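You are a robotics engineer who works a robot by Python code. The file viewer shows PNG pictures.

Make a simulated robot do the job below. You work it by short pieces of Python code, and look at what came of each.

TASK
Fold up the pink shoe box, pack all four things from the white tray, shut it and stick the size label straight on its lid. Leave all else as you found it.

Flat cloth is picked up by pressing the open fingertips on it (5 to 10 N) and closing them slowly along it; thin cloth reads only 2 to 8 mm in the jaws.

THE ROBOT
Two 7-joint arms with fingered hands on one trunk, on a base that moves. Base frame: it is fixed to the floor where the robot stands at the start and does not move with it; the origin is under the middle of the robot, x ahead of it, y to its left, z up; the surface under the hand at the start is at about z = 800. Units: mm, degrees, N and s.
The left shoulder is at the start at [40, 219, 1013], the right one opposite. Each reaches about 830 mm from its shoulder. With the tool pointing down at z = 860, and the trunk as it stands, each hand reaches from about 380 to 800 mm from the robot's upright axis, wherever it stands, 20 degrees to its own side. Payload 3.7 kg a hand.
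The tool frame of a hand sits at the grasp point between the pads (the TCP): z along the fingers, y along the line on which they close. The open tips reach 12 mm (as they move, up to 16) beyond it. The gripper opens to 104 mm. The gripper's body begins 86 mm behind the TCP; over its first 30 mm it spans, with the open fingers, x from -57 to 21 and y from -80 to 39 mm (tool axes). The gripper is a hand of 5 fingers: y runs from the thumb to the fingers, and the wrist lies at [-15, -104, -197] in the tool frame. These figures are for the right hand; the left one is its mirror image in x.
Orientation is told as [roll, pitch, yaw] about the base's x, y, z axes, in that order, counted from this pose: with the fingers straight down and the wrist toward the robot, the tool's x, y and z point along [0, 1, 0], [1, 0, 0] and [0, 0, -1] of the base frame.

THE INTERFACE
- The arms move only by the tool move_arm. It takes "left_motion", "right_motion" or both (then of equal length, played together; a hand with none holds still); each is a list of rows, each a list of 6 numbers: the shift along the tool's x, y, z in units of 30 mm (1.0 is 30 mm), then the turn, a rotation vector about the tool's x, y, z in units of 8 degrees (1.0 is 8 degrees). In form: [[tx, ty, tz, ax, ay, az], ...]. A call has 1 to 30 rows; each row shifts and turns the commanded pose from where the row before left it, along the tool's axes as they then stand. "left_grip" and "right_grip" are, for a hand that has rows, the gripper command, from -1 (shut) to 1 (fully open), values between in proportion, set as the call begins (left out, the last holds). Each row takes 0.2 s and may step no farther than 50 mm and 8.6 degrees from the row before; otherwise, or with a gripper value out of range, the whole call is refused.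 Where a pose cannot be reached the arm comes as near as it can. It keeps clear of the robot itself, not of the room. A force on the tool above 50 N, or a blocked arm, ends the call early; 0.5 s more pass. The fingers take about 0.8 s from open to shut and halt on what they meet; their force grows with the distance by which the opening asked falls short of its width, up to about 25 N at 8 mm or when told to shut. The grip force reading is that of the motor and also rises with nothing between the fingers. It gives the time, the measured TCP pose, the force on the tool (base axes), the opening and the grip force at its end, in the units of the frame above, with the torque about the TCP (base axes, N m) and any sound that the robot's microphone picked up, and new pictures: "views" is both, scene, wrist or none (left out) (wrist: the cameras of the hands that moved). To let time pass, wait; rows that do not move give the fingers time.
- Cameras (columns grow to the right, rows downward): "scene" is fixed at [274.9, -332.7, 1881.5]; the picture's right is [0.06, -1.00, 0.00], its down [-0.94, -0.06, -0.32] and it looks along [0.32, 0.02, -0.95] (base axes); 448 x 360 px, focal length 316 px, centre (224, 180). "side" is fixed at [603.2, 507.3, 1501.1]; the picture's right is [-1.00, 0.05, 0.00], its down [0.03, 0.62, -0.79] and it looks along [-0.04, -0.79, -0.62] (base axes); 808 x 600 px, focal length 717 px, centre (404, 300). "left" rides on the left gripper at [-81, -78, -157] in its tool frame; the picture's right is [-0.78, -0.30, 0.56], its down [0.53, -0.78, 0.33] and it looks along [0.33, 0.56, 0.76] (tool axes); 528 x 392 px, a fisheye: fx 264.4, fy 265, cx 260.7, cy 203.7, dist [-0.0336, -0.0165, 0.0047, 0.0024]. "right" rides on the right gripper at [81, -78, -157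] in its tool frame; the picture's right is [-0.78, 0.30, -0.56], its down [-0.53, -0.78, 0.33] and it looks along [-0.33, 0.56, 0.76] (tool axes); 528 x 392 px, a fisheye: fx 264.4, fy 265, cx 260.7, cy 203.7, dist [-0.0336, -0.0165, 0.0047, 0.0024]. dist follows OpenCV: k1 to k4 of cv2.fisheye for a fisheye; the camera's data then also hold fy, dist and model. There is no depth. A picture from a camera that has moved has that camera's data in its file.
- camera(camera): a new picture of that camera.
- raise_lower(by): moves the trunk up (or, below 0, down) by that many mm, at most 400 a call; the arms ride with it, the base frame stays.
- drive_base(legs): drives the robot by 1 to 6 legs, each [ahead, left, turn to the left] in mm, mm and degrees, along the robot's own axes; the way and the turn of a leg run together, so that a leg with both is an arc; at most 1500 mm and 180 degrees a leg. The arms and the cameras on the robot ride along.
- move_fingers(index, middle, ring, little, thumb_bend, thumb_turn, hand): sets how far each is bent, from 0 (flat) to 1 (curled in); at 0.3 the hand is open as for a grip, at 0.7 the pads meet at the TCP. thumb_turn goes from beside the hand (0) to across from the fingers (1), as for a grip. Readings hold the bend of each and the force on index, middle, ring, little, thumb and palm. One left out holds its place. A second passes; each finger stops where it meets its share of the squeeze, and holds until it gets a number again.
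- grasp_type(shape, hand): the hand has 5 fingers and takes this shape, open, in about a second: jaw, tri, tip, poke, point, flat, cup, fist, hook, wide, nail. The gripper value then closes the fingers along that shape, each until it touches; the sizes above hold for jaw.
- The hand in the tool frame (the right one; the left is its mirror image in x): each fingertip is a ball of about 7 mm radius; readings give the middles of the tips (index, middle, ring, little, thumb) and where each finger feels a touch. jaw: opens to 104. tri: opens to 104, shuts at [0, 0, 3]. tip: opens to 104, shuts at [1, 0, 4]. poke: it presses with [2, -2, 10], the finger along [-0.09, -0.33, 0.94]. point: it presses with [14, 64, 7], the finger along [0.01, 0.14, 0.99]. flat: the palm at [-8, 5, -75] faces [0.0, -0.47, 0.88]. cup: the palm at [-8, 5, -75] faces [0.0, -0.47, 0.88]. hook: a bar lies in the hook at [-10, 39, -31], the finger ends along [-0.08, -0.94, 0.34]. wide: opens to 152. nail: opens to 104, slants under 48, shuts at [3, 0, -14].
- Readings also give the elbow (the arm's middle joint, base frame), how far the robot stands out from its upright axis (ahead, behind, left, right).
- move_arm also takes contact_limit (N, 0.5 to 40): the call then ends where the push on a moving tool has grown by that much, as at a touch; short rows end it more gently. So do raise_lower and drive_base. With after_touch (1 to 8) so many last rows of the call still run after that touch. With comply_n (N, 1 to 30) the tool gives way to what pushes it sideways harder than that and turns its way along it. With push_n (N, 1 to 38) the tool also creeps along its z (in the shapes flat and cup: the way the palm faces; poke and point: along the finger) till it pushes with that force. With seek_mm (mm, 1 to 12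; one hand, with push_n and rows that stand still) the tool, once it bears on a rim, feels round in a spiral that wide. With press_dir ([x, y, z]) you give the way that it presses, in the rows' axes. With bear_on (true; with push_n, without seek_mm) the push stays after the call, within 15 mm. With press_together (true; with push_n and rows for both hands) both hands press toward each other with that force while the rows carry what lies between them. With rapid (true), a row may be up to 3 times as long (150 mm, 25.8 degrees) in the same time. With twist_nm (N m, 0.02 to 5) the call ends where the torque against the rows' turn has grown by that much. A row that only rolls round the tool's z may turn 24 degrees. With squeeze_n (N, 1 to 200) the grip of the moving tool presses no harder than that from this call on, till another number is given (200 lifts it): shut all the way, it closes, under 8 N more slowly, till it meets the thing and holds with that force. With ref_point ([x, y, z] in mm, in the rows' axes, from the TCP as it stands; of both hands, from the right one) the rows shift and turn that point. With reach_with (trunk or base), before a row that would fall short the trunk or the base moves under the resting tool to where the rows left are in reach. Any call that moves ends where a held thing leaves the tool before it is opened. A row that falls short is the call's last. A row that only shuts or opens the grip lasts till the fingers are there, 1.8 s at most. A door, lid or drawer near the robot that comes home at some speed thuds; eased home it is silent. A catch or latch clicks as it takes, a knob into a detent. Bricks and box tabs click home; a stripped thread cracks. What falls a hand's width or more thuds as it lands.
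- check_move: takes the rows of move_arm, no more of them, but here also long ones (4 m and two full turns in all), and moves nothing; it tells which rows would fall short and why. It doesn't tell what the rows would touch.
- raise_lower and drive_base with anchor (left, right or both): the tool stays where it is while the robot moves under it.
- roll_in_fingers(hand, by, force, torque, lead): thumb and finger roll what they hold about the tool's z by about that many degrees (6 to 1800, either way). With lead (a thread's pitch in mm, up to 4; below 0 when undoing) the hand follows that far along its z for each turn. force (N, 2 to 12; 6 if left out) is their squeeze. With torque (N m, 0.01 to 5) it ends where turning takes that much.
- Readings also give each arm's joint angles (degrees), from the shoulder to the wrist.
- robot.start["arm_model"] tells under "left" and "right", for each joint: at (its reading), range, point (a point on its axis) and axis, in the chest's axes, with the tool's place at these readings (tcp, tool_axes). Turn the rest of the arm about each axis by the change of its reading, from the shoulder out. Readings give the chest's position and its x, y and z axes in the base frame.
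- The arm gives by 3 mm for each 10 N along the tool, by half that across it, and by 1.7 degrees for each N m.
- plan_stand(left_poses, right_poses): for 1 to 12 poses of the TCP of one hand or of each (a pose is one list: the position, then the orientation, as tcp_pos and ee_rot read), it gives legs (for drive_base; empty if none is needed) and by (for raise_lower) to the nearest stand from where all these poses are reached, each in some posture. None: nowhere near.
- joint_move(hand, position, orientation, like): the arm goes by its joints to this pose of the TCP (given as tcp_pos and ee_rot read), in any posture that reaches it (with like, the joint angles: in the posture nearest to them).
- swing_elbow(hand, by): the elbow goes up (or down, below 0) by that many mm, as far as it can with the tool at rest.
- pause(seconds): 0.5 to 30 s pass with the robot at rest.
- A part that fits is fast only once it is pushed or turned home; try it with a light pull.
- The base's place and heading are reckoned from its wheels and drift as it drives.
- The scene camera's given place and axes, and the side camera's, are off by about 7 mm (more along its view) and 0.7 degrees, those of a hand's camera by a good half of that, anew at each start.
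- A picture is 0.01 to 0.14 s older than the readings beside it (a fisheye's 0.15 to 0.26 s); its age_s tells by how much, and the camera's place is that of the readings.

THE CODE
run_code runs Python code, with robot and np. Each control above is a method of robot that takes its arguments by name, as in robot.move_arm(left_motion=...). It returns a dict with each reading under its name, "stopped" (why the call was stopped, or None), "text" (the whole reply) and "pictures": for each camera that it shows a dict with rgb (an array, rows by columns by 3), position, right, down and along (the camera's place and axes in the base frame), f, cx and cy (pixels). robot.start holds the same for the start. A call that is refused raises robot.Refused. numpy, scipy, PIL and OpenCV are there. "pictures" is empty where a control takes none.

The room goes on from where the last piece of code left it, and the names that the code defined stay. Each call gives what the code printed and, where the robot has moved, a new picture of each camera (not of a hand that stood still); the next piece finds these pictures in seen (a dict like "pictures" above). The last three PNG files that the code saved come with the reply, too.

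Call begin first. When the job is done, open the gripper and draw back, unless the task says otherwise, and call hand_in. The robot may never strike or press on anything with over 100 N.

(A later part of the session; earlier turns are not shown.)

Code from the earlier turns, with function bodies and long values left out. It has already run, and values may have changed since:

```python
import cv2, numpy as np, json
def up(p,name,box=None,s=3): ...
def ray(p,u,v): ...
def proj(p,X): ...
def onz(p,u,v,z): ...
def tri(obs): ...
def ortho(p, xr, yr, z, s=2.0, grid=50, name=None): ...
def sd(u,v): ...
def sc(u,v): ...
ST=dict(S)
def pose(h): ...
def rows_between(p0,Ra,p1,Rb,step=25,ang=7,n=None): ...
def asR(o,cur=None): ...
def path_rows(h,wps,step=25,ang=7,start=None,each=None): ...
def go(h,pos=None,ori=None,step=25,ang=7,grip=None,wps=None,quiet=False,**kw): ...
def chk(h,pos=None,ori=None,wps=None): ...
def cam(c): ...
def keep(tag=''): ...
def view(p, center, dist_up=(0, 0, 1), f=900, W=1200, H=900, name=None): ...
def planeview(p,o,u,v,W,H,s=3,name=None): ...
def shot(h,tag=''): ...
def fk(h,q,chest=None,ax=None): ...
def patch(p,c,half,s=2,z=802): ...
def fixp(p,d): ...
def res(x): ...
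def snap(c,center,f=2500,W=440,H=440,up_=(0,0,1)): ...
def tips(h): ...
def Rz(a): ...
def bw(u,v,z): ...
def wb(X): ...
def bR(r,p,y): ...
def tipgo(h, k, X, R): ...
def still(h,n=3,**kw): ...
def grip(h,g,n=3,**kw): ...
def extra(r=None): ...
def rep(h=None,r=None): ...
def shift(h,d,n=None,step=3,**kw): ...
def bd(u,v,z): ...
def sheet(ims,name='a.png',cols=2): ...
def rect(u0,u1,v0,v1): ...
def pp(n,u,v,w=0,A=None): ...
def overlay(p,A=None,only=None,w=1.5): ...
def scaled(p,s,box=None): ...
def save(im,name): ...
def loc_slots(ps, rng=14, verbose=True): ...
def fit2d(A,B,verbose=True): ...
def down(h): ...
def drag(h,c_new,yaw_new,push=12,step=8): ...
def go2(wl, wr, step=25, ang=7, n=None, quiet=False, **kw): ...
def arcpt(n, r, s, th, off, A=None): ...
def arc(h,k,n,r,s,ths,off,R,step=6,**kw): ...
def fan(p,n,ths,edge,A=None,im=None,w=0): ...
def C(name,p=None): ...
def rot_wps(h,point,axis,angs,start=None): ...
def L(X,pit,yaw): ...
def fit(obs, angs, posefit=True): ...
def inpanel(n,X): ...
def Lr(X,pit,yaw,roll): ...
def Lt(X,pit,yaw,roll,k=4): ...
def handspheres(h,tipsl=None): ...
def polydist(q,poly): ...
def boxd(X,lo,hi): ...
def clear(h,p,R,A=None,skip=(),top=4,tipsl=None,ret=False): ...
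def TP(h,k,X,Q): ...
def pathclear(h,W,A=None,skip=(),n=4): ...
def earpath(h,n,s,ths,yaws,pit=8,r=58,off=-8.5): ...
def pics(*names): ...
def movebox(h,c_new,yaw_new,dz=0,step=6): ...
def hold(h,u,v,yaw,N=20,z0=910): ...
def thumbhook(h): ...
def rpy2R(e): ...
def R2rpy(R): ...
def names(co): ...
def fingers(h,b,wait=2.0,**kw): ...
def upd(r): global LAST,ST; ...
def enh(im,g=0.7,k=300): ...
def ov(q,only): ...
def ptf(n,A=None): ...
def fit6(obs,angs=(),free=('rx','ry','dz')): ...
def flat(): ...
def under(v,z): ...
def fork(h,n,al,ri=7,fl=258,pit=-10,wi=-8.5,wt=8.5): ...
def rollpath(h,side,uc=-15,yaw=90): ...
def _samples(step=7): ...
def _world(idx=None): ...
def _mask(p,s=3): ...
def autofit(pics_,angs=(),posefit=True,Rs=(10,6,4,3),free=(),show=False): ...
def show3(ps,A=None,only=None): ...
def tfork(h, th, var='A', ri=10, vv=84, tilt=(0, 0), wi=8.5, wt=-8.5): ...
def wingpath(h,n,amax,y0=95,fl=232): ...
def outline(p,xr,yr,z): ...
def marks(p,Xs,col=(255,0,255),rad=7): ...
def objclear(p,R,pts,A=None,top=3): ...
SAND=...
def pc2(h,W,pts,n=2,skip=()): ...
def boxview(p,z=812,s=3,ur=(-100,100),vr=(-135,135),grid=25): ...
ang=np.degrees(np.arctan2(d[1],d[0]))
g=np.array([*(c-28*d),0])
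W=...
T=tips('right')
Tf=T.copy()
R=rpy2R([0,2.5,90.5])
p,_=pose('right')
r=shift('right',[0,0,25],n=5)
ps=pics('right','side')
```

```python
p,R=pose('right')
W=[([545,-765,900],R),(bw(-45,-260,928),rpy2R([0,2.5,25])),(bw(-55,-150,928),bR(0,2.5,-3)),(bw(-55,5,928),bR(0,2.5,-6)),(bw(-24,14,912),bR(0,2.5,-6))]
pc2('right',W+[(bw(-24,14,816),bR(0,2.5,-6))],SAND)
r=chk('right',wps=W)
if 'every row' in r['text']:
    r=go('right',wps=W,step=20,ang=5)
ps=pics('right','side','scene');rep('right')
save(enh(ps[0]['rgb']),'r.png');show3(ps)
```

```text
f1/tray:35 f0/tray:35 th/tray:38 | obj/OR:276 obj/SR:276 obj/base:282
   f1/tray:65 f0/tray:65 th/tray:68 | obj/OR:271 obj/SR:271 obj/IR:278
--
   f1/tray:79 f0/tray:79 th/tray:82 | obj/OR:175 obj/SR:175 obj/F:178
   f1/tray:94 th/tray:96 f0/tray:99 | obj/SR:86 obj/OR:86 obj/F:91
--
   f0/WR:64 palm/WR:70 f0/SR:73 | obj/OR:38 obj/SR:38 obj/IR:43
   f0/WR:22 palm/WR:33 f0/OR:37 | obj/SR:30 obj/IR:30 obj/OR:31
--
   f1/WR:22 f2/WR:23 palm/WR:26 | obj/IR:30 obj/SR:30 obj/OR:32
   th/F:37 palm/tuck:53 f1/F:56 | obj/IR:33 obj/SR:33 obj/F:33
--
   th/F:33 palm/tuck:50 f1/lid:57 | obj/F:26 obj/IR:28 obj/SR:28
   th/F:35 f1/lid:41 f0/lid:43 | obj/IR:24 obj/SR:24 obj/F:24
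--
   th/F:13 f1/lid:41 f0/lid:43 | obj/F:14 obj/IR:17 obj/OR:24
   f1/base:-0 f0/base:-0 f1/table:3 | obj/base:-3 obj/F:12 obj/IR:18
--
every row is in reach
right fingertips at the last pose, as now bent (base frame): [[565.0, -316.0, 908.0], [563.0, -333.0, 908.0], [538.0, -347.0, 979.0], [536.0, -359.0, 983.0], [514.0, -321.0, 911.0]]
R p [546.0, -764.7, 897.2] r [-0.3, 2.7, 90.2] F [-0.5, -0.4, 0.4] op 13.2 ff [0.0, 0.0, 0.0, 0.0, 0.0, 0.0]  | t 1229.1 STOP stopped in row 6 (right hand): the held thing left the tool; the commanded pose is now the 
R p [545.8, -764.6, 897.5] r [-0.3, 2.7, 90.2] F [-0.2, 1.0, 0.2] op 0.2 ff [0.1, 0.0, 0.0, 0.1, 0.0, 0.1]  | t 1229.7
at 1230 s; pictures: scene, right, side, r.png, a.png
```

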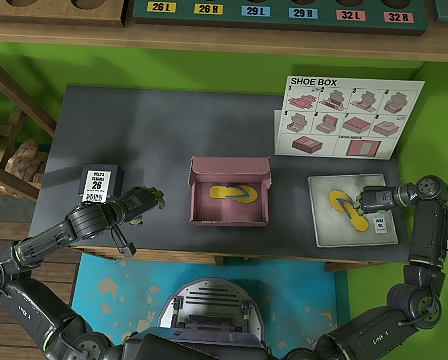

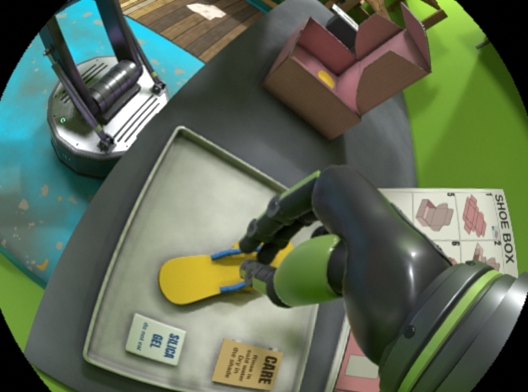

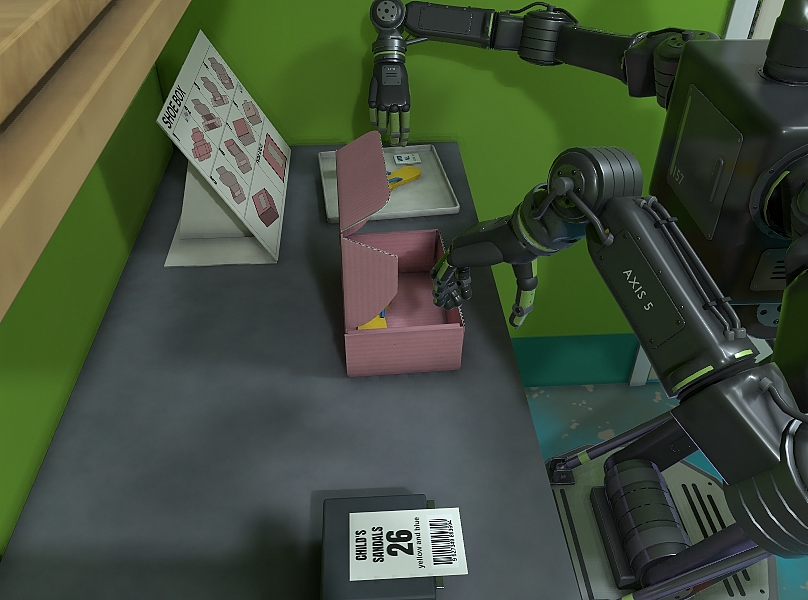

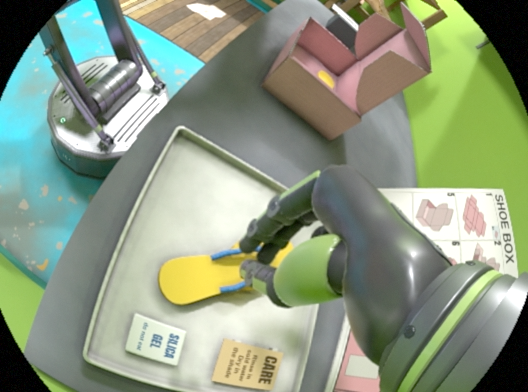

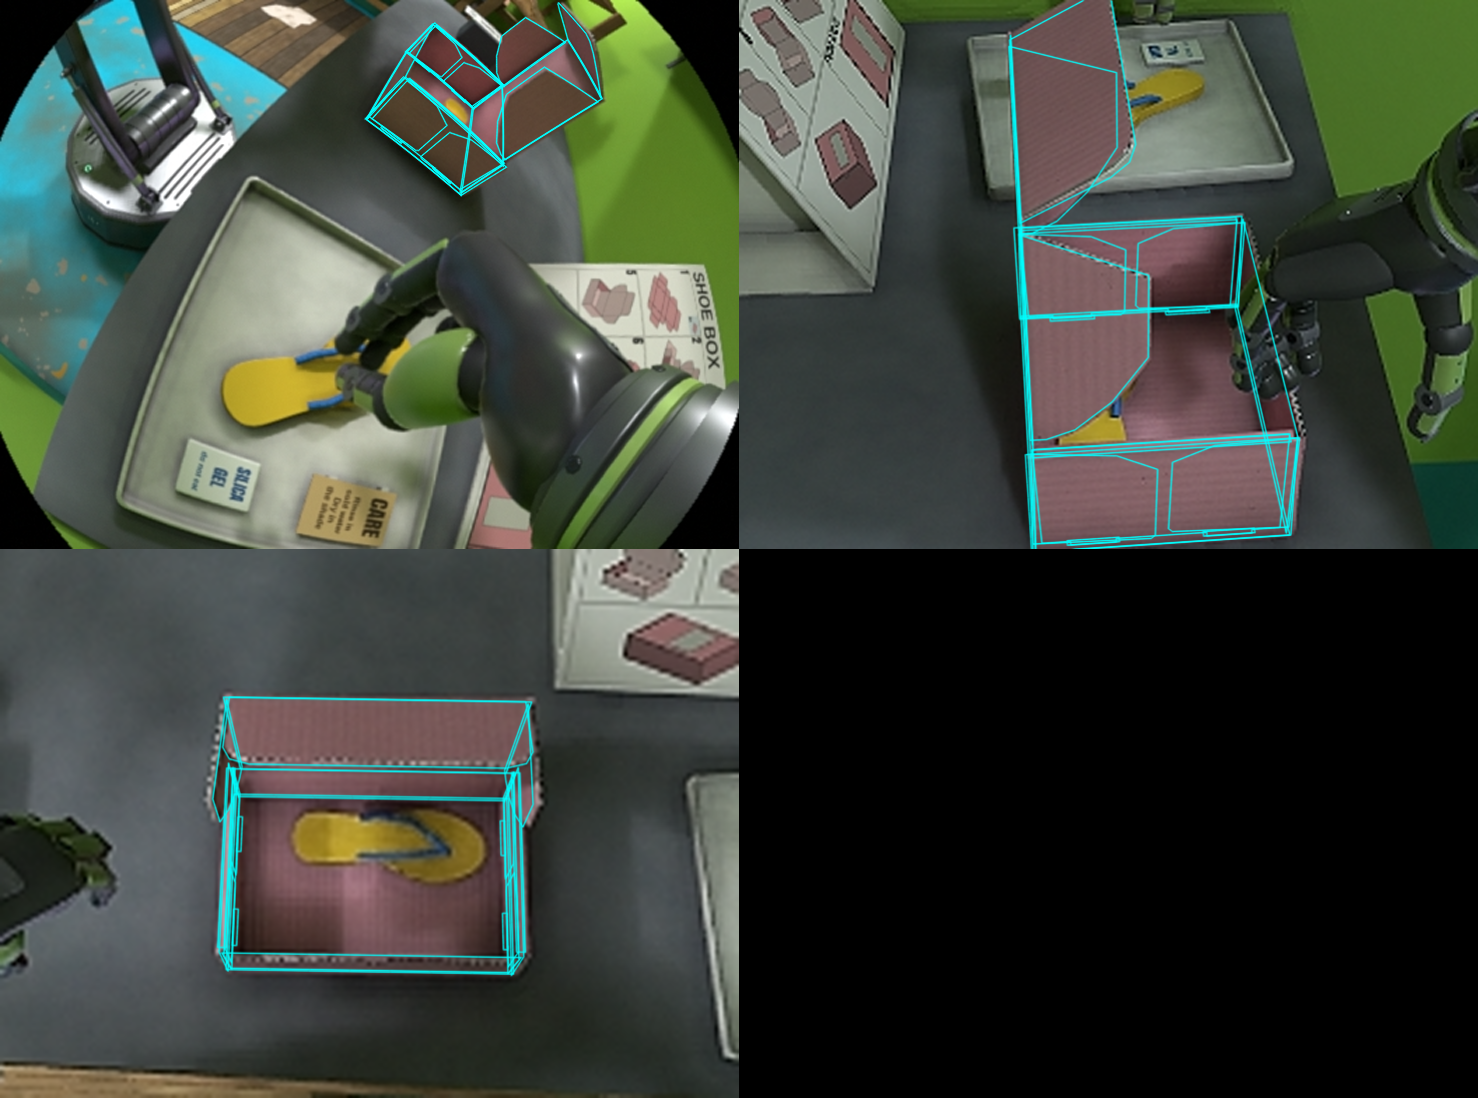

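```python
V1=ps[0]
grip('right',0.05,n=4)
go('right',[640,-740,900],rpy2R([0,0,60]),step=20)
V2,s2,c2=pics('right','side','scene')
go('right',[600,-660,900],rpy2R([0,0,130]),step=20) if 'every row' in chk('right',[600,-660,900],rpy2R([0,0,130]))['text'] else None
V3,s3,c3=pics('right','side','scene');print(ST['right_elbow'])
sheet([enh(ortho(v,(470,690),(-850,-650),814,3.2)) for v in (V1,V2,V3,c3)])
```

```text
R p [639.4, -742.0, 900.0] r [0.0, -0.1, 59.9] F [-0.3, 0.4, 0.2] op 54.1 ff [0.1, 0.0, 0.1, 0.0, 0.0, 0.1]  | t 1233.0  
every row is in reach
right fingertips at the last pose, as now bent (base frame): [[571.0, -638.0, 897.0], [584.0, -626.0, 897.0], [624.0, -648.0, 956.0], [633.0, -641.0, 963.0], [623.0, -685.0, 898.0]]
R p [600.1, -658.1, 902.0] r [0.0, -0.2, 130.0] F [-0.5, 0.9, 0.0] op 54.1 ff [0.0, 0.0, 0.0, 0.0, 0.1, 0.0]  | t 1236.3  
[386.7, -676.5, 1105.2]
at 1237 s; pictures: scene, right, side, a.png
```

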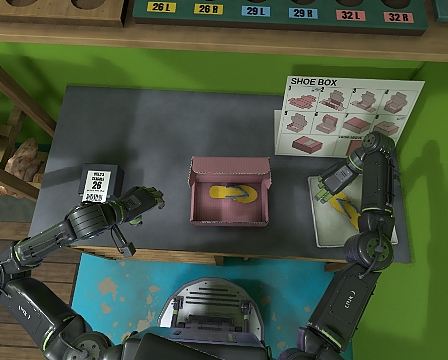

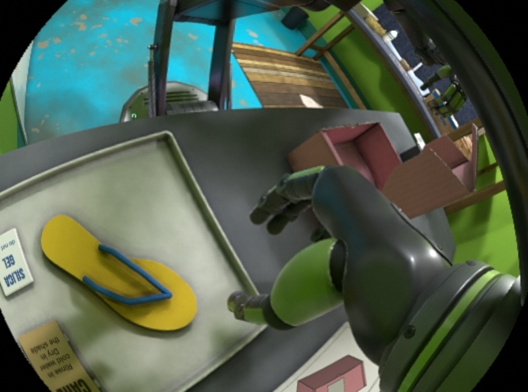

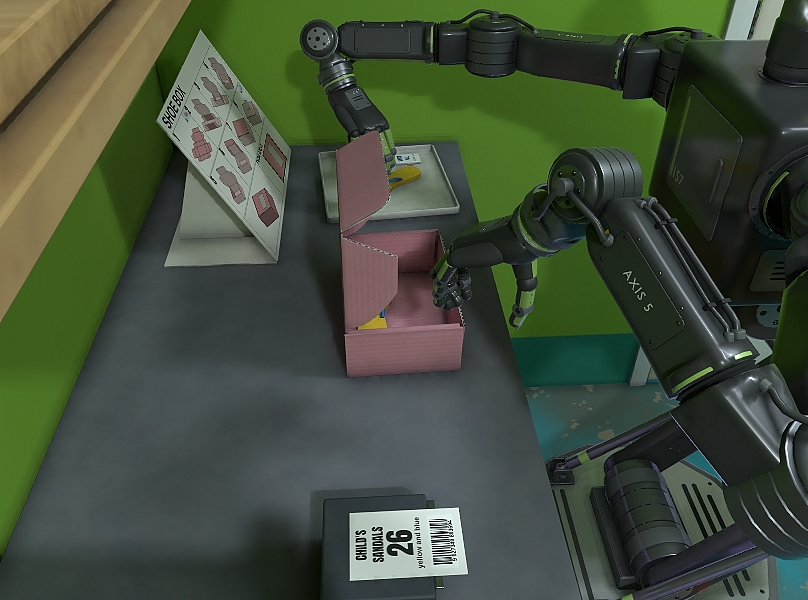

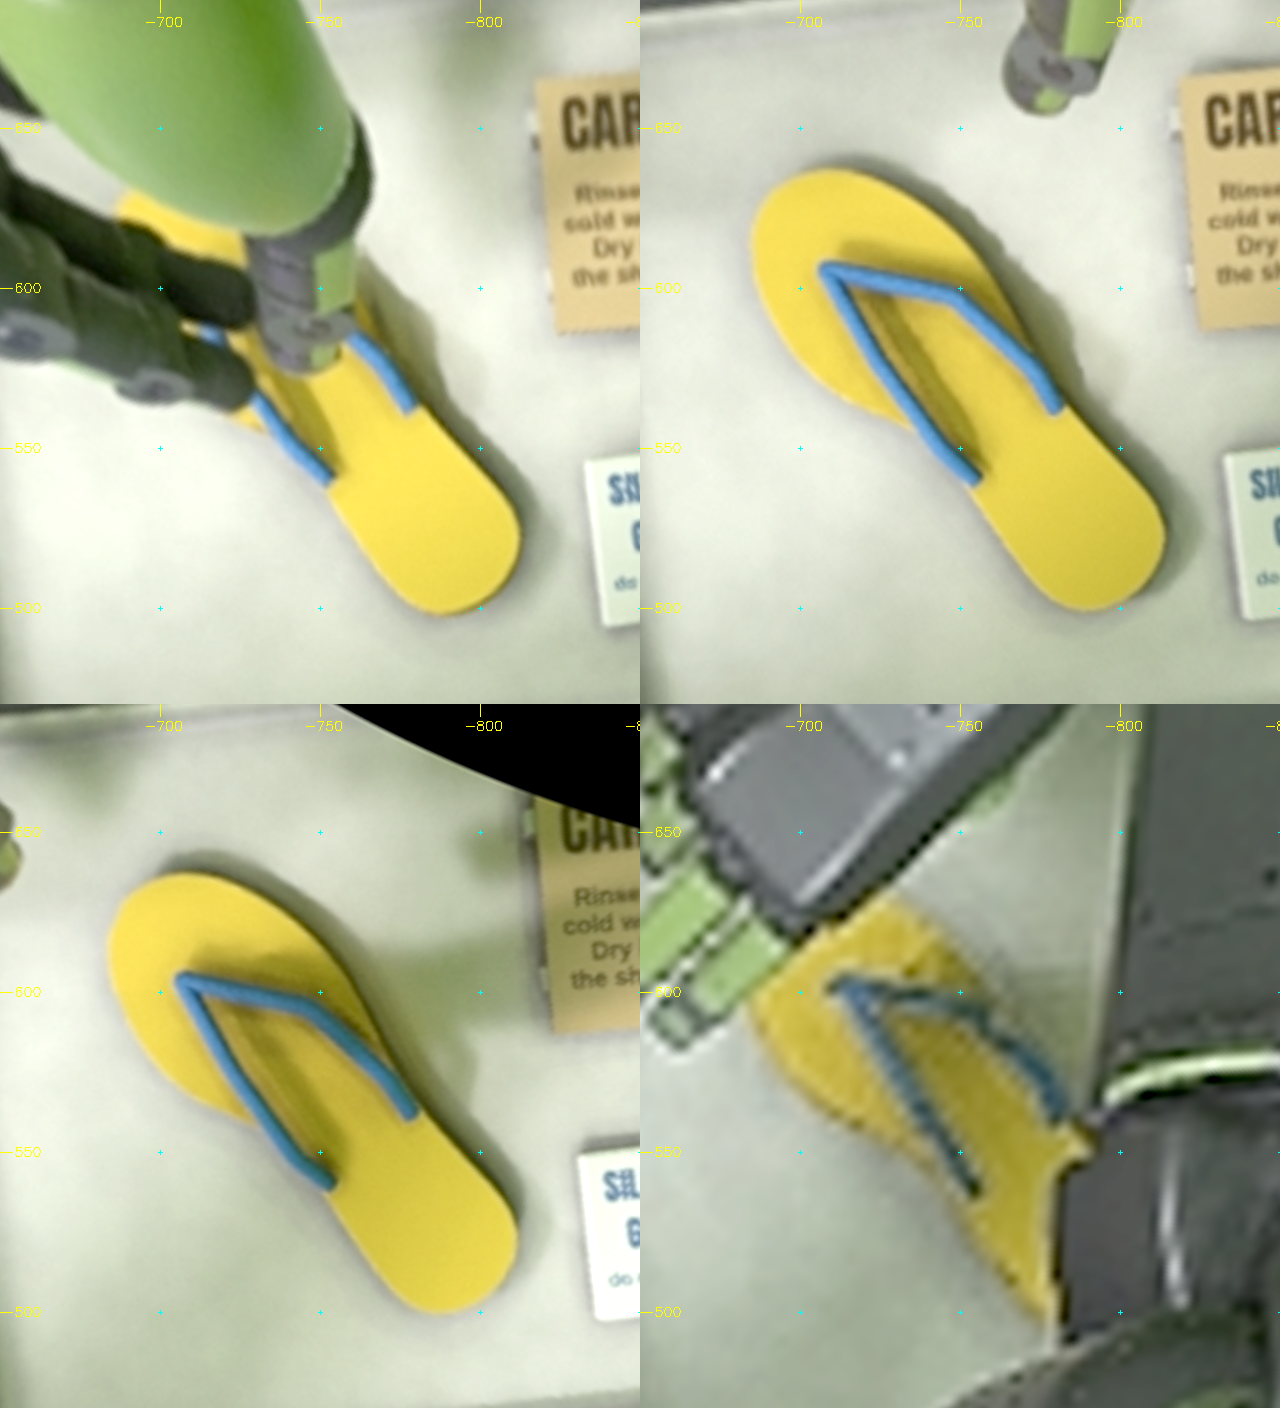

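```python
for g_ in(-0.3,-0.15,0.05):
    grip('right',g_,n=5);print(g_,ST['right_opening'],np.array(ST['right_fingertips'])[[0,1,4]].tolist())
W=[([570,-700,915],rpy2R([0,0,60])),([549,-769,900],rpy2R([0,0,-10])),([549,-769,870],rpy2R([0,0,-52])),([549,-769,815],rpy2R([0,0,-52]))]
r=chk('right',wps=W);pathclear('right',W,n=2);print(ST['right_joints'] if 'right_joints' in ST else [k for k in ST if 'joint' in k])
```

```text
-0.3 34.6 [[8.6, 25.6, 4.0], [-9.1, 25.2, 4.1], [-0.2, -25.8, 3.4]]
-0.15 41.6 [[9.0, 29.1, 3.8], [-8.5, 28.6, 4.3], [0.1, -30.3, 3.0]]
0.05 52.3 [[8.9, 34.2, 4.4], [-7.7, 33.8, 3.7], [0.2, -34.7, 2.7]]
every row is in reach
right fingertips at the last pose, as now bent (base frame): [[578.0, -791.0, 810.0], [564.0, -801.0, 810.0], [525.0, -780.0, 868.0], [516.0, -786.0, 874.0], [528.0, -742.0, 810.0]]
   f0/tray:74 f1/tray:75 th/tray:75
   f0/tray:81 f1/tray:82 th/tray:82
--
   f0/tray:74 f1/tray:74 th/tray:75
   f0/tray:66 f1/tray:67 th/tray:67
--
   f0/tray:51 f1/tray:52 th/tray:52
   f0/tray:36 f1/tray:37 th/tray:37
--
   f0/tray:9 f1/tray:9 th/tray:10
   th/tray:-8 f0/tray:-8 f1/tray:-8
--
['left_joint angles', 'right_joint angles', "right joints allow a turn about the tool's z of", "left joints allow a turn about the tool's z of"]
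at 1242 s; pictures: scene, side
```

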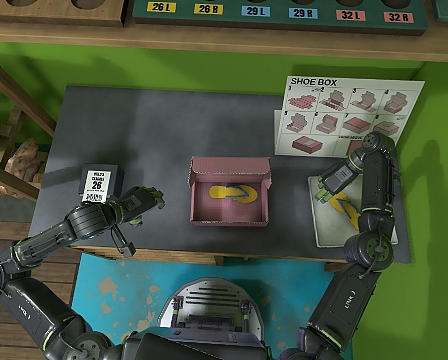

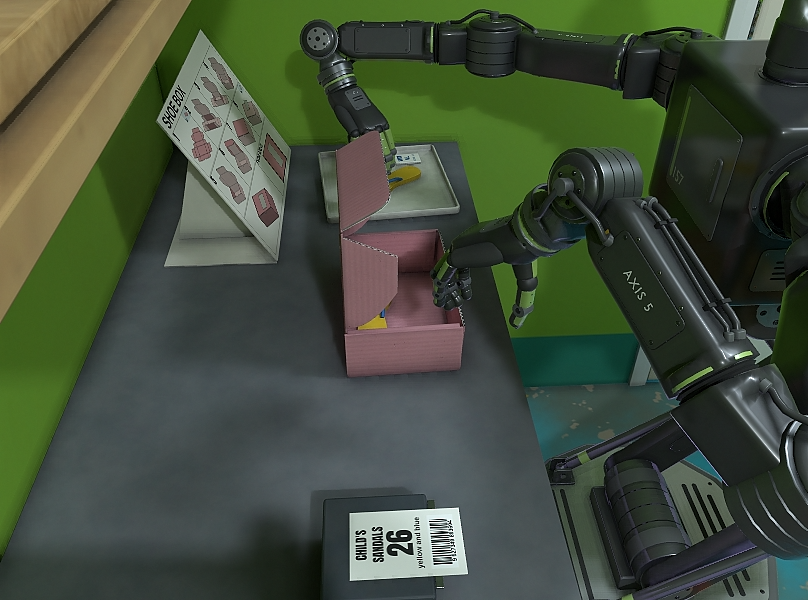

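```python
RS=rpy2R([0,-1,-52])
W=[([570,-700,915],rpy2R([0,0,60])),([549,-769,900],rpy2R([0,0,-10])),([549,-769,870],RS),([549,-769,842],RS)]
go('right',wps=W,step=20,ang=7)
ps=pics('right','side','scene');rep('right');print(ST['right_elbow'])
T=tips('right');Tf=T.copy();Tf[:,2]=812
sheet([enh(ortho(ps[0],(470,690),(-850,-650),814,3.2)),cv2.resize(enh(marks(ps[0],Tf[[0,1,4]]))[100:390,100:370],(640,704))])
```

```text
R p [550.1, -769.0, 839.8] r [0.1, -1.0, -52.0] F [-0.5, -0.2, 1.3] op 52.3 ff [0.1, 0.0, 0.0, 0.1, 0.1, 0.0]  | t 1247.7  
R p [549.9, -769.0, 839.9] r [0.1, -1.0, -52.0] F [-0.4, -0.4, 0.2] op 52.3 ff [0.0, 0.0, 0.0, 0.0, 0.0, 0.0]  | t 1248.2  
[211.5, -813.4, 1092.5]
at 1248 s; pictures: scene, right, side, a.png
```

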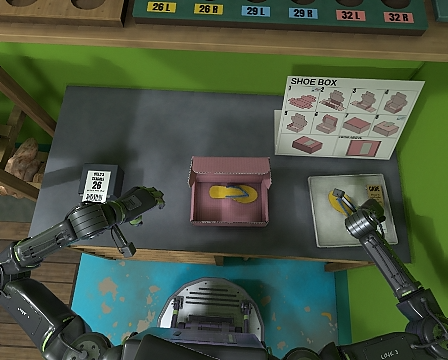

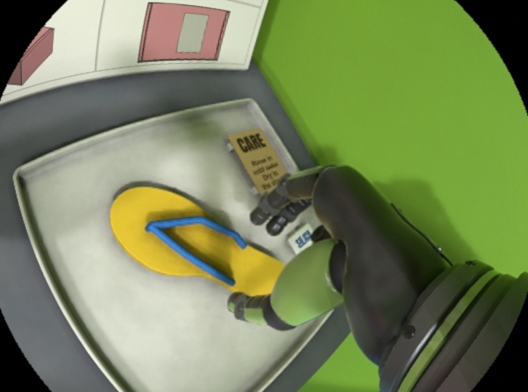

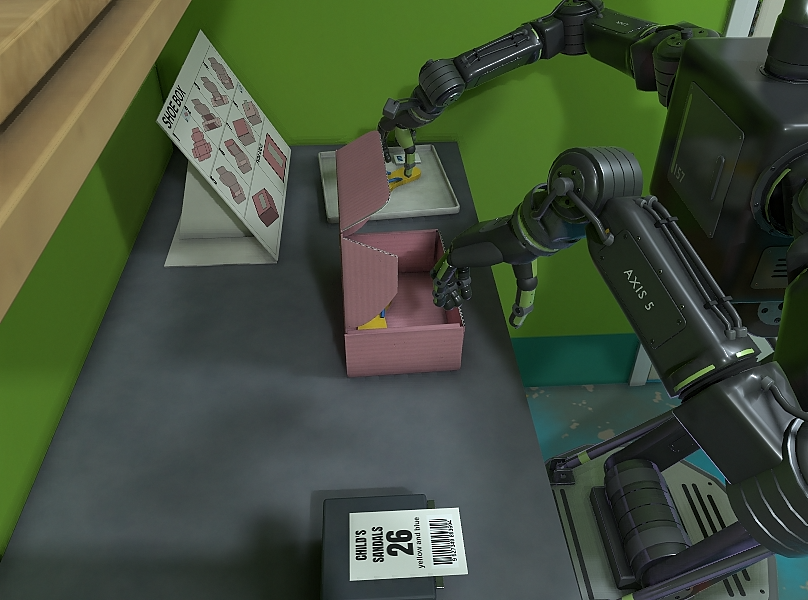

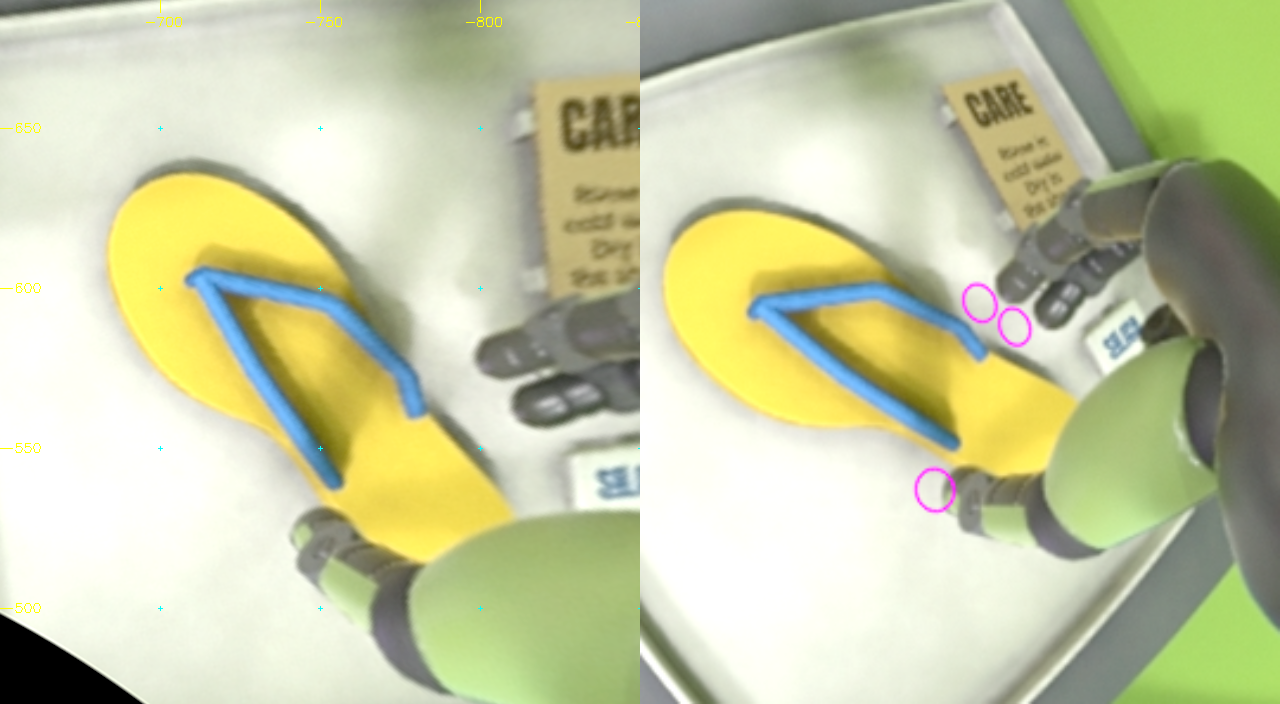

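```python
go('right',[550,-769.5,822],RS,step=6)
r=still('right',n=12,push_n=2.0);rep('right')
print(tips('right')[[0,1,4]].round(1))
r=grip('right',-0.2,n=4);rep('right')
r=still('right',n=6,push_n=2.0);rep('right')
print(tips('right')[[0,1,4]].round(1))
```

```text
R p [550.3, -768.9, 822.9] r [0.1, -1.0, -52.0] F [0.2, 0.0, -0.1] op 52.3 ff [0.1, 0.0, 0.0, 0.0, 0.0, 0.1]  | t 1249.1  
R p [550.4, -769.6, 816.2] r [0.2, -0.8, -52.1] F [0.5, 0.7, 0.9] op 53.2 ff [0.1, 0.3, 0.0, 0.0, 0.0, 0.0] [None, [-13.2, 34.5, 12.0], None, None, None] | t 1251.8  
[[ 578.5 -791.2  812.3]
 [ 565.1 -801.   812.9]
 [ 529.3 -742.1  813. ]]
R p [550.5, -769.6, 816.6] r [0.1, -0.9, -52.0] F [0.1, -0.4, 0.6] op 42.6 ff [0.1, 0.0, 0.0, 0.0, 1.2, 0.0] [None, None, None, None, [4.4, -33.5, 12.0]] | t 1253.3  
R p [550.4, -769.6, 816.5] r [0.1, -0.9, -52.0] F [-0.3, -0.4, 1.7] op 42.0 ff [0.1, 0.0, 0.0, 0.1, 0.7, 0.1] [None, None, None, None, [3.5, -33.7, 12.2]] | t 1254.9  
[[ 573.9 -787.   813.1]
 [ 561.2 -798.5  813.1]
 [ 532.8 -746.5  813.1]]
at 1255 s; pictures: scene, right, side
```

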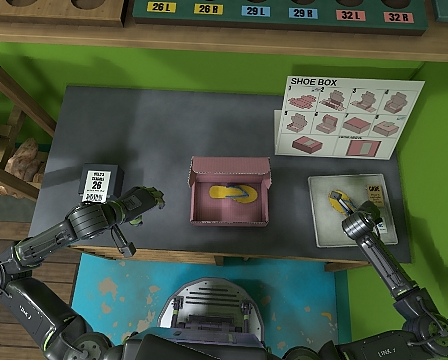

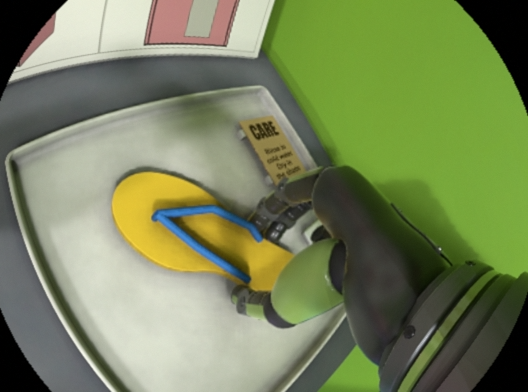

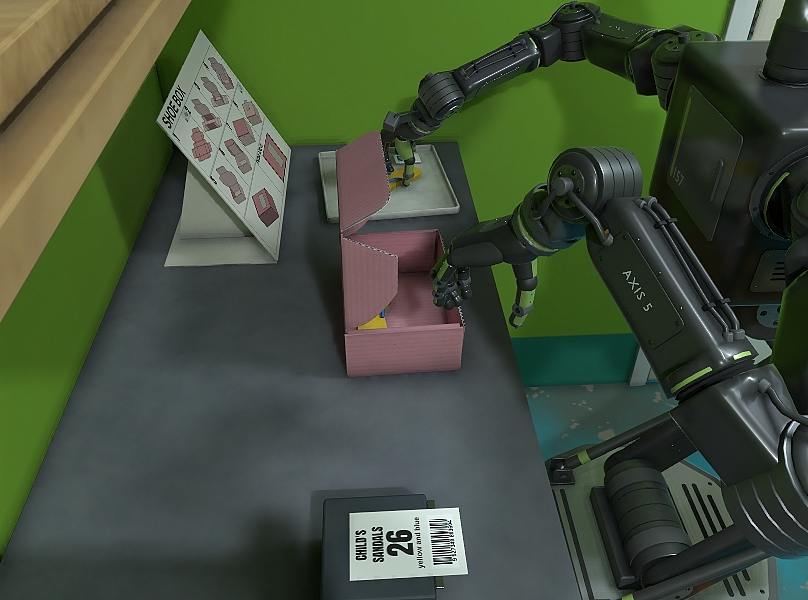

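```python
r=still('right',n=7,right_grip=-1,squeeze_n=11,push_n=2.5);rep('right')
print(tips('right')[[0,1,4]].round(1))
r=shift('right',[0,0,9],n=3);rep('right')
for i in range(3):
    upd(robot.pause(seconds=1.0));rep('right')
ps=pics('right');save(enh(scaled(ps[0],3,(90,140,350,350))['rgb']),'r.png')
```

```text
R p [550.0, -768.3, 816.0] r [0.2, -0.8, -52.0] F [-0.8, -0.2, 3.0] op 35.6 ff [4.7, 5.0, 0.1, 0.0, 12.6, 0.0] [[8.0, 17.8, 3.8], [-9.2, 20.1, 4.5], None, None, [0.7, -23.1, 5.0]] | t 1257.0  
[[ 571.8 -781.8  812.3]
 [ 558.9 -791.6  812.9]
 [ 533.1 -746.9  813.4]]
R p [548.9, -768.8, 824.6] r [0.1, -0.9, -52.0] F [-0.4, -0.5, 0.0] op 35.6 ff [4.8, 5.0, 0.0, 0.1, 9.7, 0.0] [[9.3, 20.0, 4.2], [-8.7, 20.5, 5.0], None, None, [-0.2, -22.5, 3.6]] | t 1257.9  
R p [548.9, -769.0, 824.4] r [0.1, -0.9, -52.0] F [0.2, 0.2, -0.8] op 35.6 ff [4.9, 5.0, 0.1, 0.1, 9.8, 0.0] [[8.7, 20.4, 4.6], [-8.6, 20.5, 3.9], None, None, [-0.3, -22.4, 3.6]] | t 1258.9  
R p [548.9, -769.0, 824.4] r [0.1, -0.9, -52.0] F [-0.1, -0.3, -0.2] op 35.6 ff [4.8, 4.8, 0.1, 0.0, 9.9, 0.1] [[8.5, 21.0, 4.1], [-9.7, 19.8, 4.2], None, None, [0.5, -21.6, 2.6]] | t 1259.9  
R p [548.9, -769.0, 824.4] r [0.1, -0.9, -52.0] F [-0.2, -0.3, 0.1] op 35.6 ff [4.9, 4.9, 0.0, 0.0, 9.8, 0.1] [[9.2, 20.1, 5.2], [-8.9, 19.6, 3.5], None, None, [0.4, -22.2, 3.1]] | t 1260.9
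at 1261 s; pictures: scene, right, side, r.png
```

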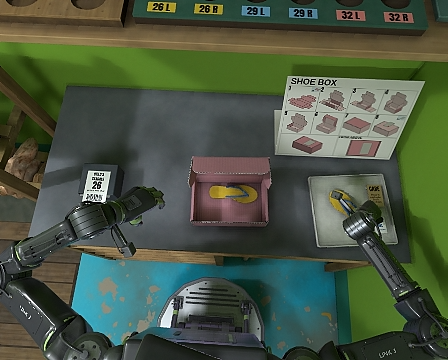

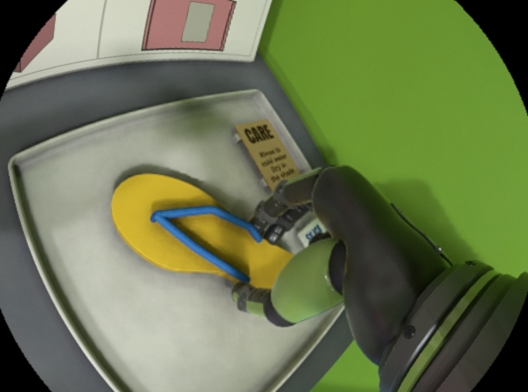

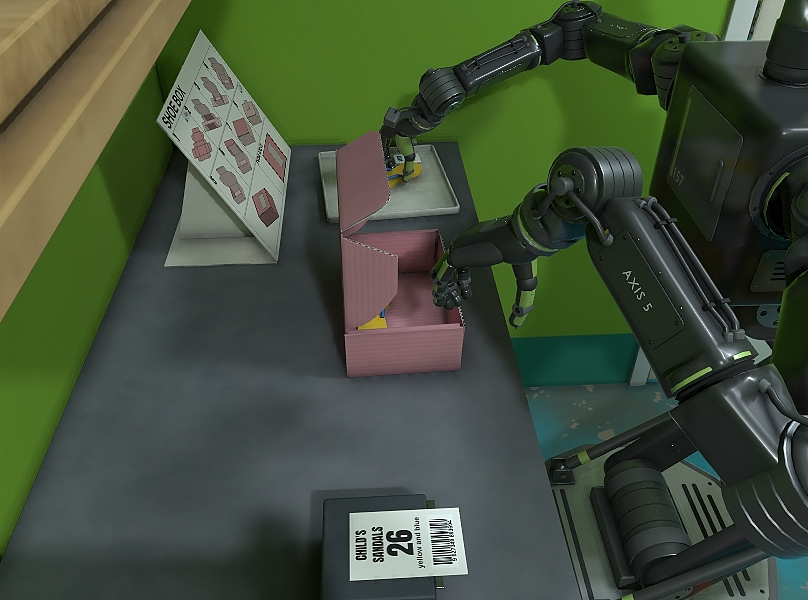

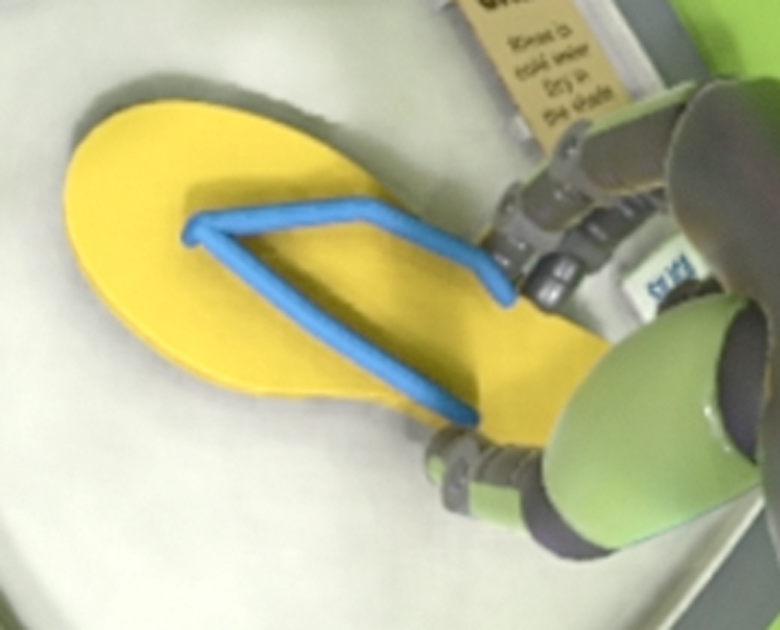

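```python
p,R=pose('right')
go('right',wps=[(p+[0,0,14],R),(p+[0,0,0],R),(p+[0,0,14],R),(p+[-8,12,4],R),(p+[0,0,4],R)],step=16)
ps=pics('right');rep('right')
im1=enh(scaled(ps[0],2,(90,140,350,350))['rgb']);save(im1,'r.png')
SAND2=[(-x,y,z,r_) for x,y,z,r_ in SAND]
W=[([540,-740,850],R),(bw(-45,-290,900),rpy2R([0,-1,-25])),(bw(-55,-240,918),bR(0,-1,0)),(bw(-55,-150,918),bR(0,-1,2)),(bw(-52,-16,918),bR(0,-1,2)),(bw(-26,-16,905),bR(0,-1,0))]
pc2('right',W+[(bw(-26,-16,860),bR(0,-1,0)),(bw(-26,-16,816),bR(0,-1,0))],SAND2)
r=chk('right',wps=W)
```

```text
R p [551.2, -770.2, 828.1] r [0.1, -0.9, -52.0] F [-0.5, -0.6, -0.1] op 36.5 ff [5.4, 5.4, 0.1, 0.0, 10.5, 0.0] [[9.2, 20.0, 3.7], [-10.4, 19.8, 3.8], None, None, [-1.4, -22.3, 2.4]] | t 1263.2  
R p [551.4, -770.3, 828.1] r [0.1, -0.9, -52.0] F [-0.4, 1.0, 0.0] op 35.9 ff [4.8, 5.3, 0.1, 0.1, 9.9, 0.0] [[8.7, 19.0, 3.8], [-9.9, 20.6, 4.6], None, None, [-0.9, -21.4, 2.8]] | t 1263.7  
   th/tray:6 f1/tray:6 f0/tray:6 | obj/OR:219 obj/base:220 obj/SR:224
   th/tray:16 f1/tray:17 f0/tray:17 | obj/OR:204 obj/SR:207 obj/base:207
--
   th/tray:41 f1/tray:42 f0/tray:42 | obj/OR:136 obj/SR:136 obj/IR:143
   th/tray:66 f1/tray:67 f0/tray:67 | obj/OR:67 obj/SR:67 obj/IR:74
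--
   f1/tray:76 th/tray:77 f0/tray:78 | obj/SR:35 obj/OR:35 obj/IR:42
   f1/tray:89 th/tray:91 f0/tray:96 | obj/SR:22 obj/OR:22 obj/IR:25
--
   f0/WR:62 f0/SR:62 f0/OR:62 | obj/F:22 obj/SR:23 obj/IR:23
   f0/WR:20 f0/SR:29 f0/OR:29 | obj/IR:22 obj/SR:22 obj/F:22
--
   f1/WR:17 f2/WR:19 palm/WR:25 | obj/SR:21 obj/IR:21 obj/OR:21
   th/F:26 f0/F:55 f3/WR:56 | obj/F:22 obj/SL:29 obj/IL:29
--
   th/F:23 palm/WR:49 f3/WR:50 | obj/F:17 obj/SL:25 obj/IL:25
   th/F:27 f1/lid:43 palm/WR:45 | obj/SL:21 obj/IL:21 obj/F:23
--
   th/F:16 f1/lid:43 palm/WR:45 | obj/IL:19 obj/SL:19 obj/F:19
   th/F:8 f1/lid:43 palm/WR:45 | obj/F:18 obj/IL:19 obj/OL:25
--
   th/F:3 th/base:23 f1/base:24 | obj/F:18 obj/IL:19 obj/base:19
   th/F:1 th/base:1 f1/base:2 | obj/base:-3 obj/F:17 obj/IL:19
--
every row is in reach
right fingertips at the last pose, as now bent (base frame): [[560.0, -342.0, 901.0], [562.0, -360.0, 901.0], [533.0, -378.0, 969.0], [532.0, -390.0, 974.0], [510.0, -354.0, 901.0]]
at 1264 s; pictures: scene, right, side, r.png
```

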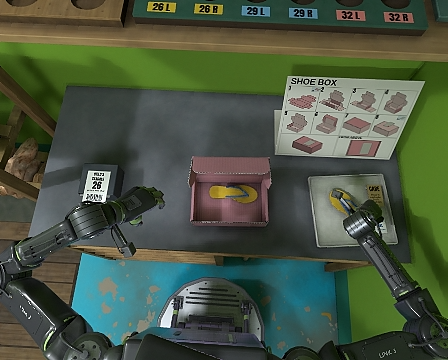

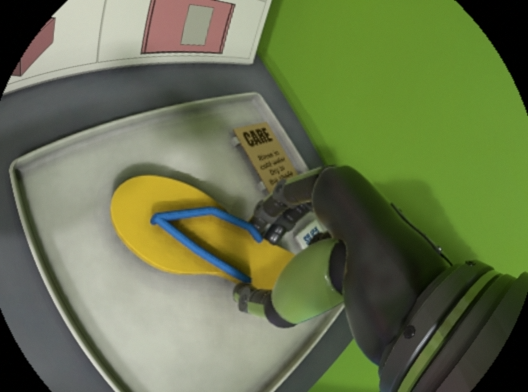

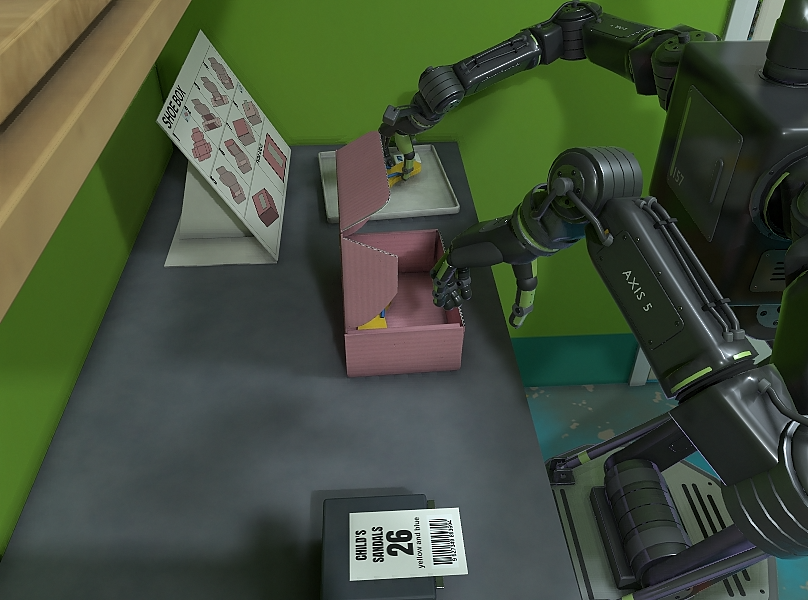

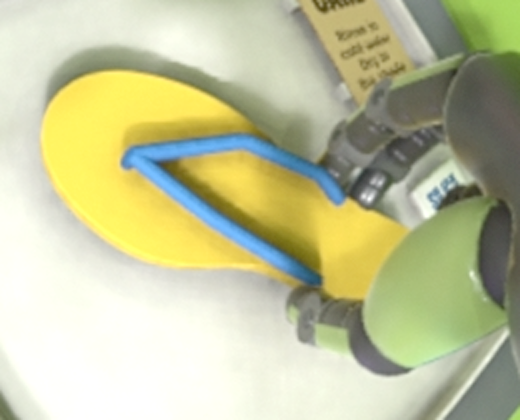

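```python
def ymask(p):
    im=p['rgb'].astype(int);m=(im[...,0]-im[...,2]>70)&(im[...,0]>im[...,1]);m[:150]=0;m[330:]=0;m[:,:80]=0;m[:,200:]=0
    yy,xx=np.nonzero(m);return round(xx.mean(),1),round(yy.mean(),1),len(xx)
print(ymask(ps[0]))
go('right',wps=[([548,-765,850],R),W[0]],step=8,ang=3)
ps=pics('right');y0=ymask(ps[0]);print(y0)
r=go('right',wps=[([532,-680,862],rpy2R([0,-1,-38]))],step=10,ang=3)
ps=pics('right');print(ymask(ps[0]));rep('right')
```

```text
(np.float64(155.3), np.float64(221.0), 6011)
R p [538.7, -738.4, 849.5] r [0.1, -1.0, -52.0] F [-0.3, -0.6, -0.3] op 35.9 ff [4.7, 5.4, 0.0, 0.0, 9.9, 0.0] [[9.4, 19.5, 4.0], [-9.8, 20.0, 4.2], None, None, [-1.3, -21.5, 2.9]] | t 1265.4  
(np.float64(155.4), np.float64(220.1), 5826)
R p [531.8, -680.1, 863.1] r [-0.1, -1.1, -37.9] F [0.2, 0.6, -0.4] op 36.6 ff [5.5, 4.6, 0.1, 0.0, 10.0, 0.1] [[9.4, 20.4, 3.9], [-8.9, 19.8, 3.8], None, None, [0.6, -22.3, 3.3]] | t 1267.8  
(np.float64(155.9), np.float64(216.6), 5823)
R p [531.4, -680.2, 861.4] r [0.0, -1.0, -37.8] F [-0.4, -0.2, 0.0] op 36.7 ff [5.6, 5.0, 0.0, 0.0, 10.4, 0.0] [[9.2, 19.9, 3.7], [-9.1, 19.7, 4.3], None, None, [0.2, -21.3, 3.9]] | t 1268.3
at 1268 s; pictures: scene, right, side
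```

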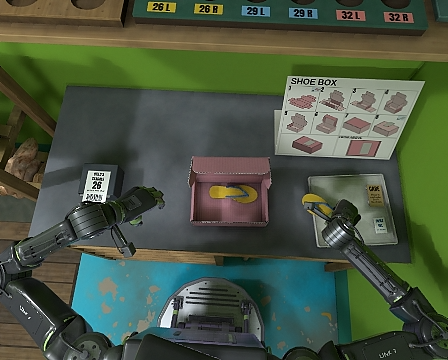

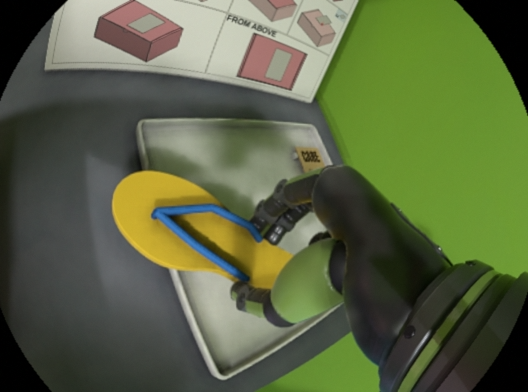

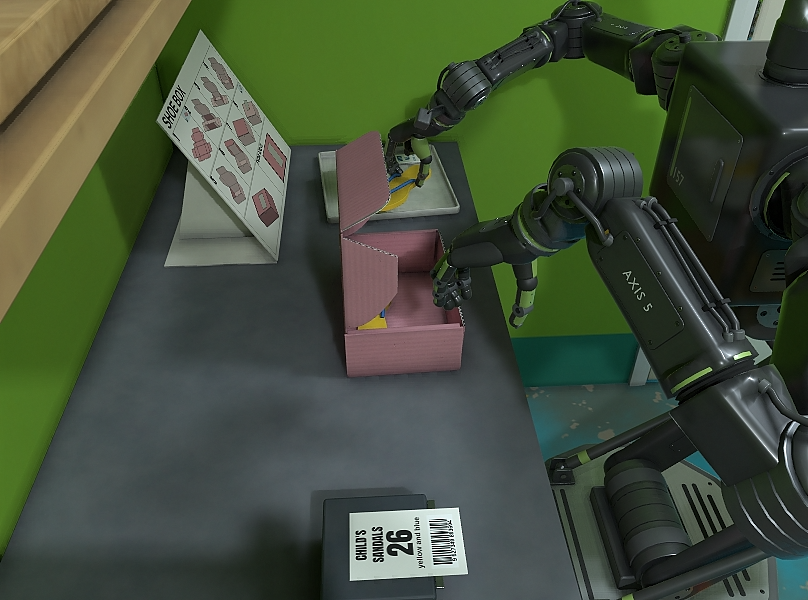

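```python
W2=W[1:-1]+[(bw(-22,-16,905),bR(0,-1,0))]
r=go('right',wps=W2,step=12,ang=3)
ps=pics('right','side','scene');print(ymask(ps[0]));rep('right')
p,R=pose('right');print(wb(p))
sheet([enh(boxview(ps[0],p[2]-1.5)),enh(boxview(ps[0],813))])
```

```text
R p [544.9, -351.8, 904.3] r [-0.2, -1.2, 3.0] F [-0.2, -0.3, 0.5] op 36.4 ff [5.1, 5.0, 0.1, 0.1, 10.1, 0.0] [[8.9, 19.9, 4.7], [-9.0, 20.5, 4.0], None, None, [-1.6, -22.1, 3.0]] | t 1277.5  
(np.float64(155.5), np.float64(219.8), 6008)
R p [544.8, -351.8, 904.4] r [-0.3, -1.2, 3.1] F [-0.2, 1.1, -0.1] op 36.4 ff [5.1, 5.1, 0.0, 0.1, 10.1, 0.0] [[9.2, 20.9, 3.3], [-9.3, 19.3, 3.8], None, None, [-1.1, -21.2, 3.1]] | t 1278.0  
[-20.3 -14.6 904.4]
at 1278 s; pictures: scene, right, side, a.png
```

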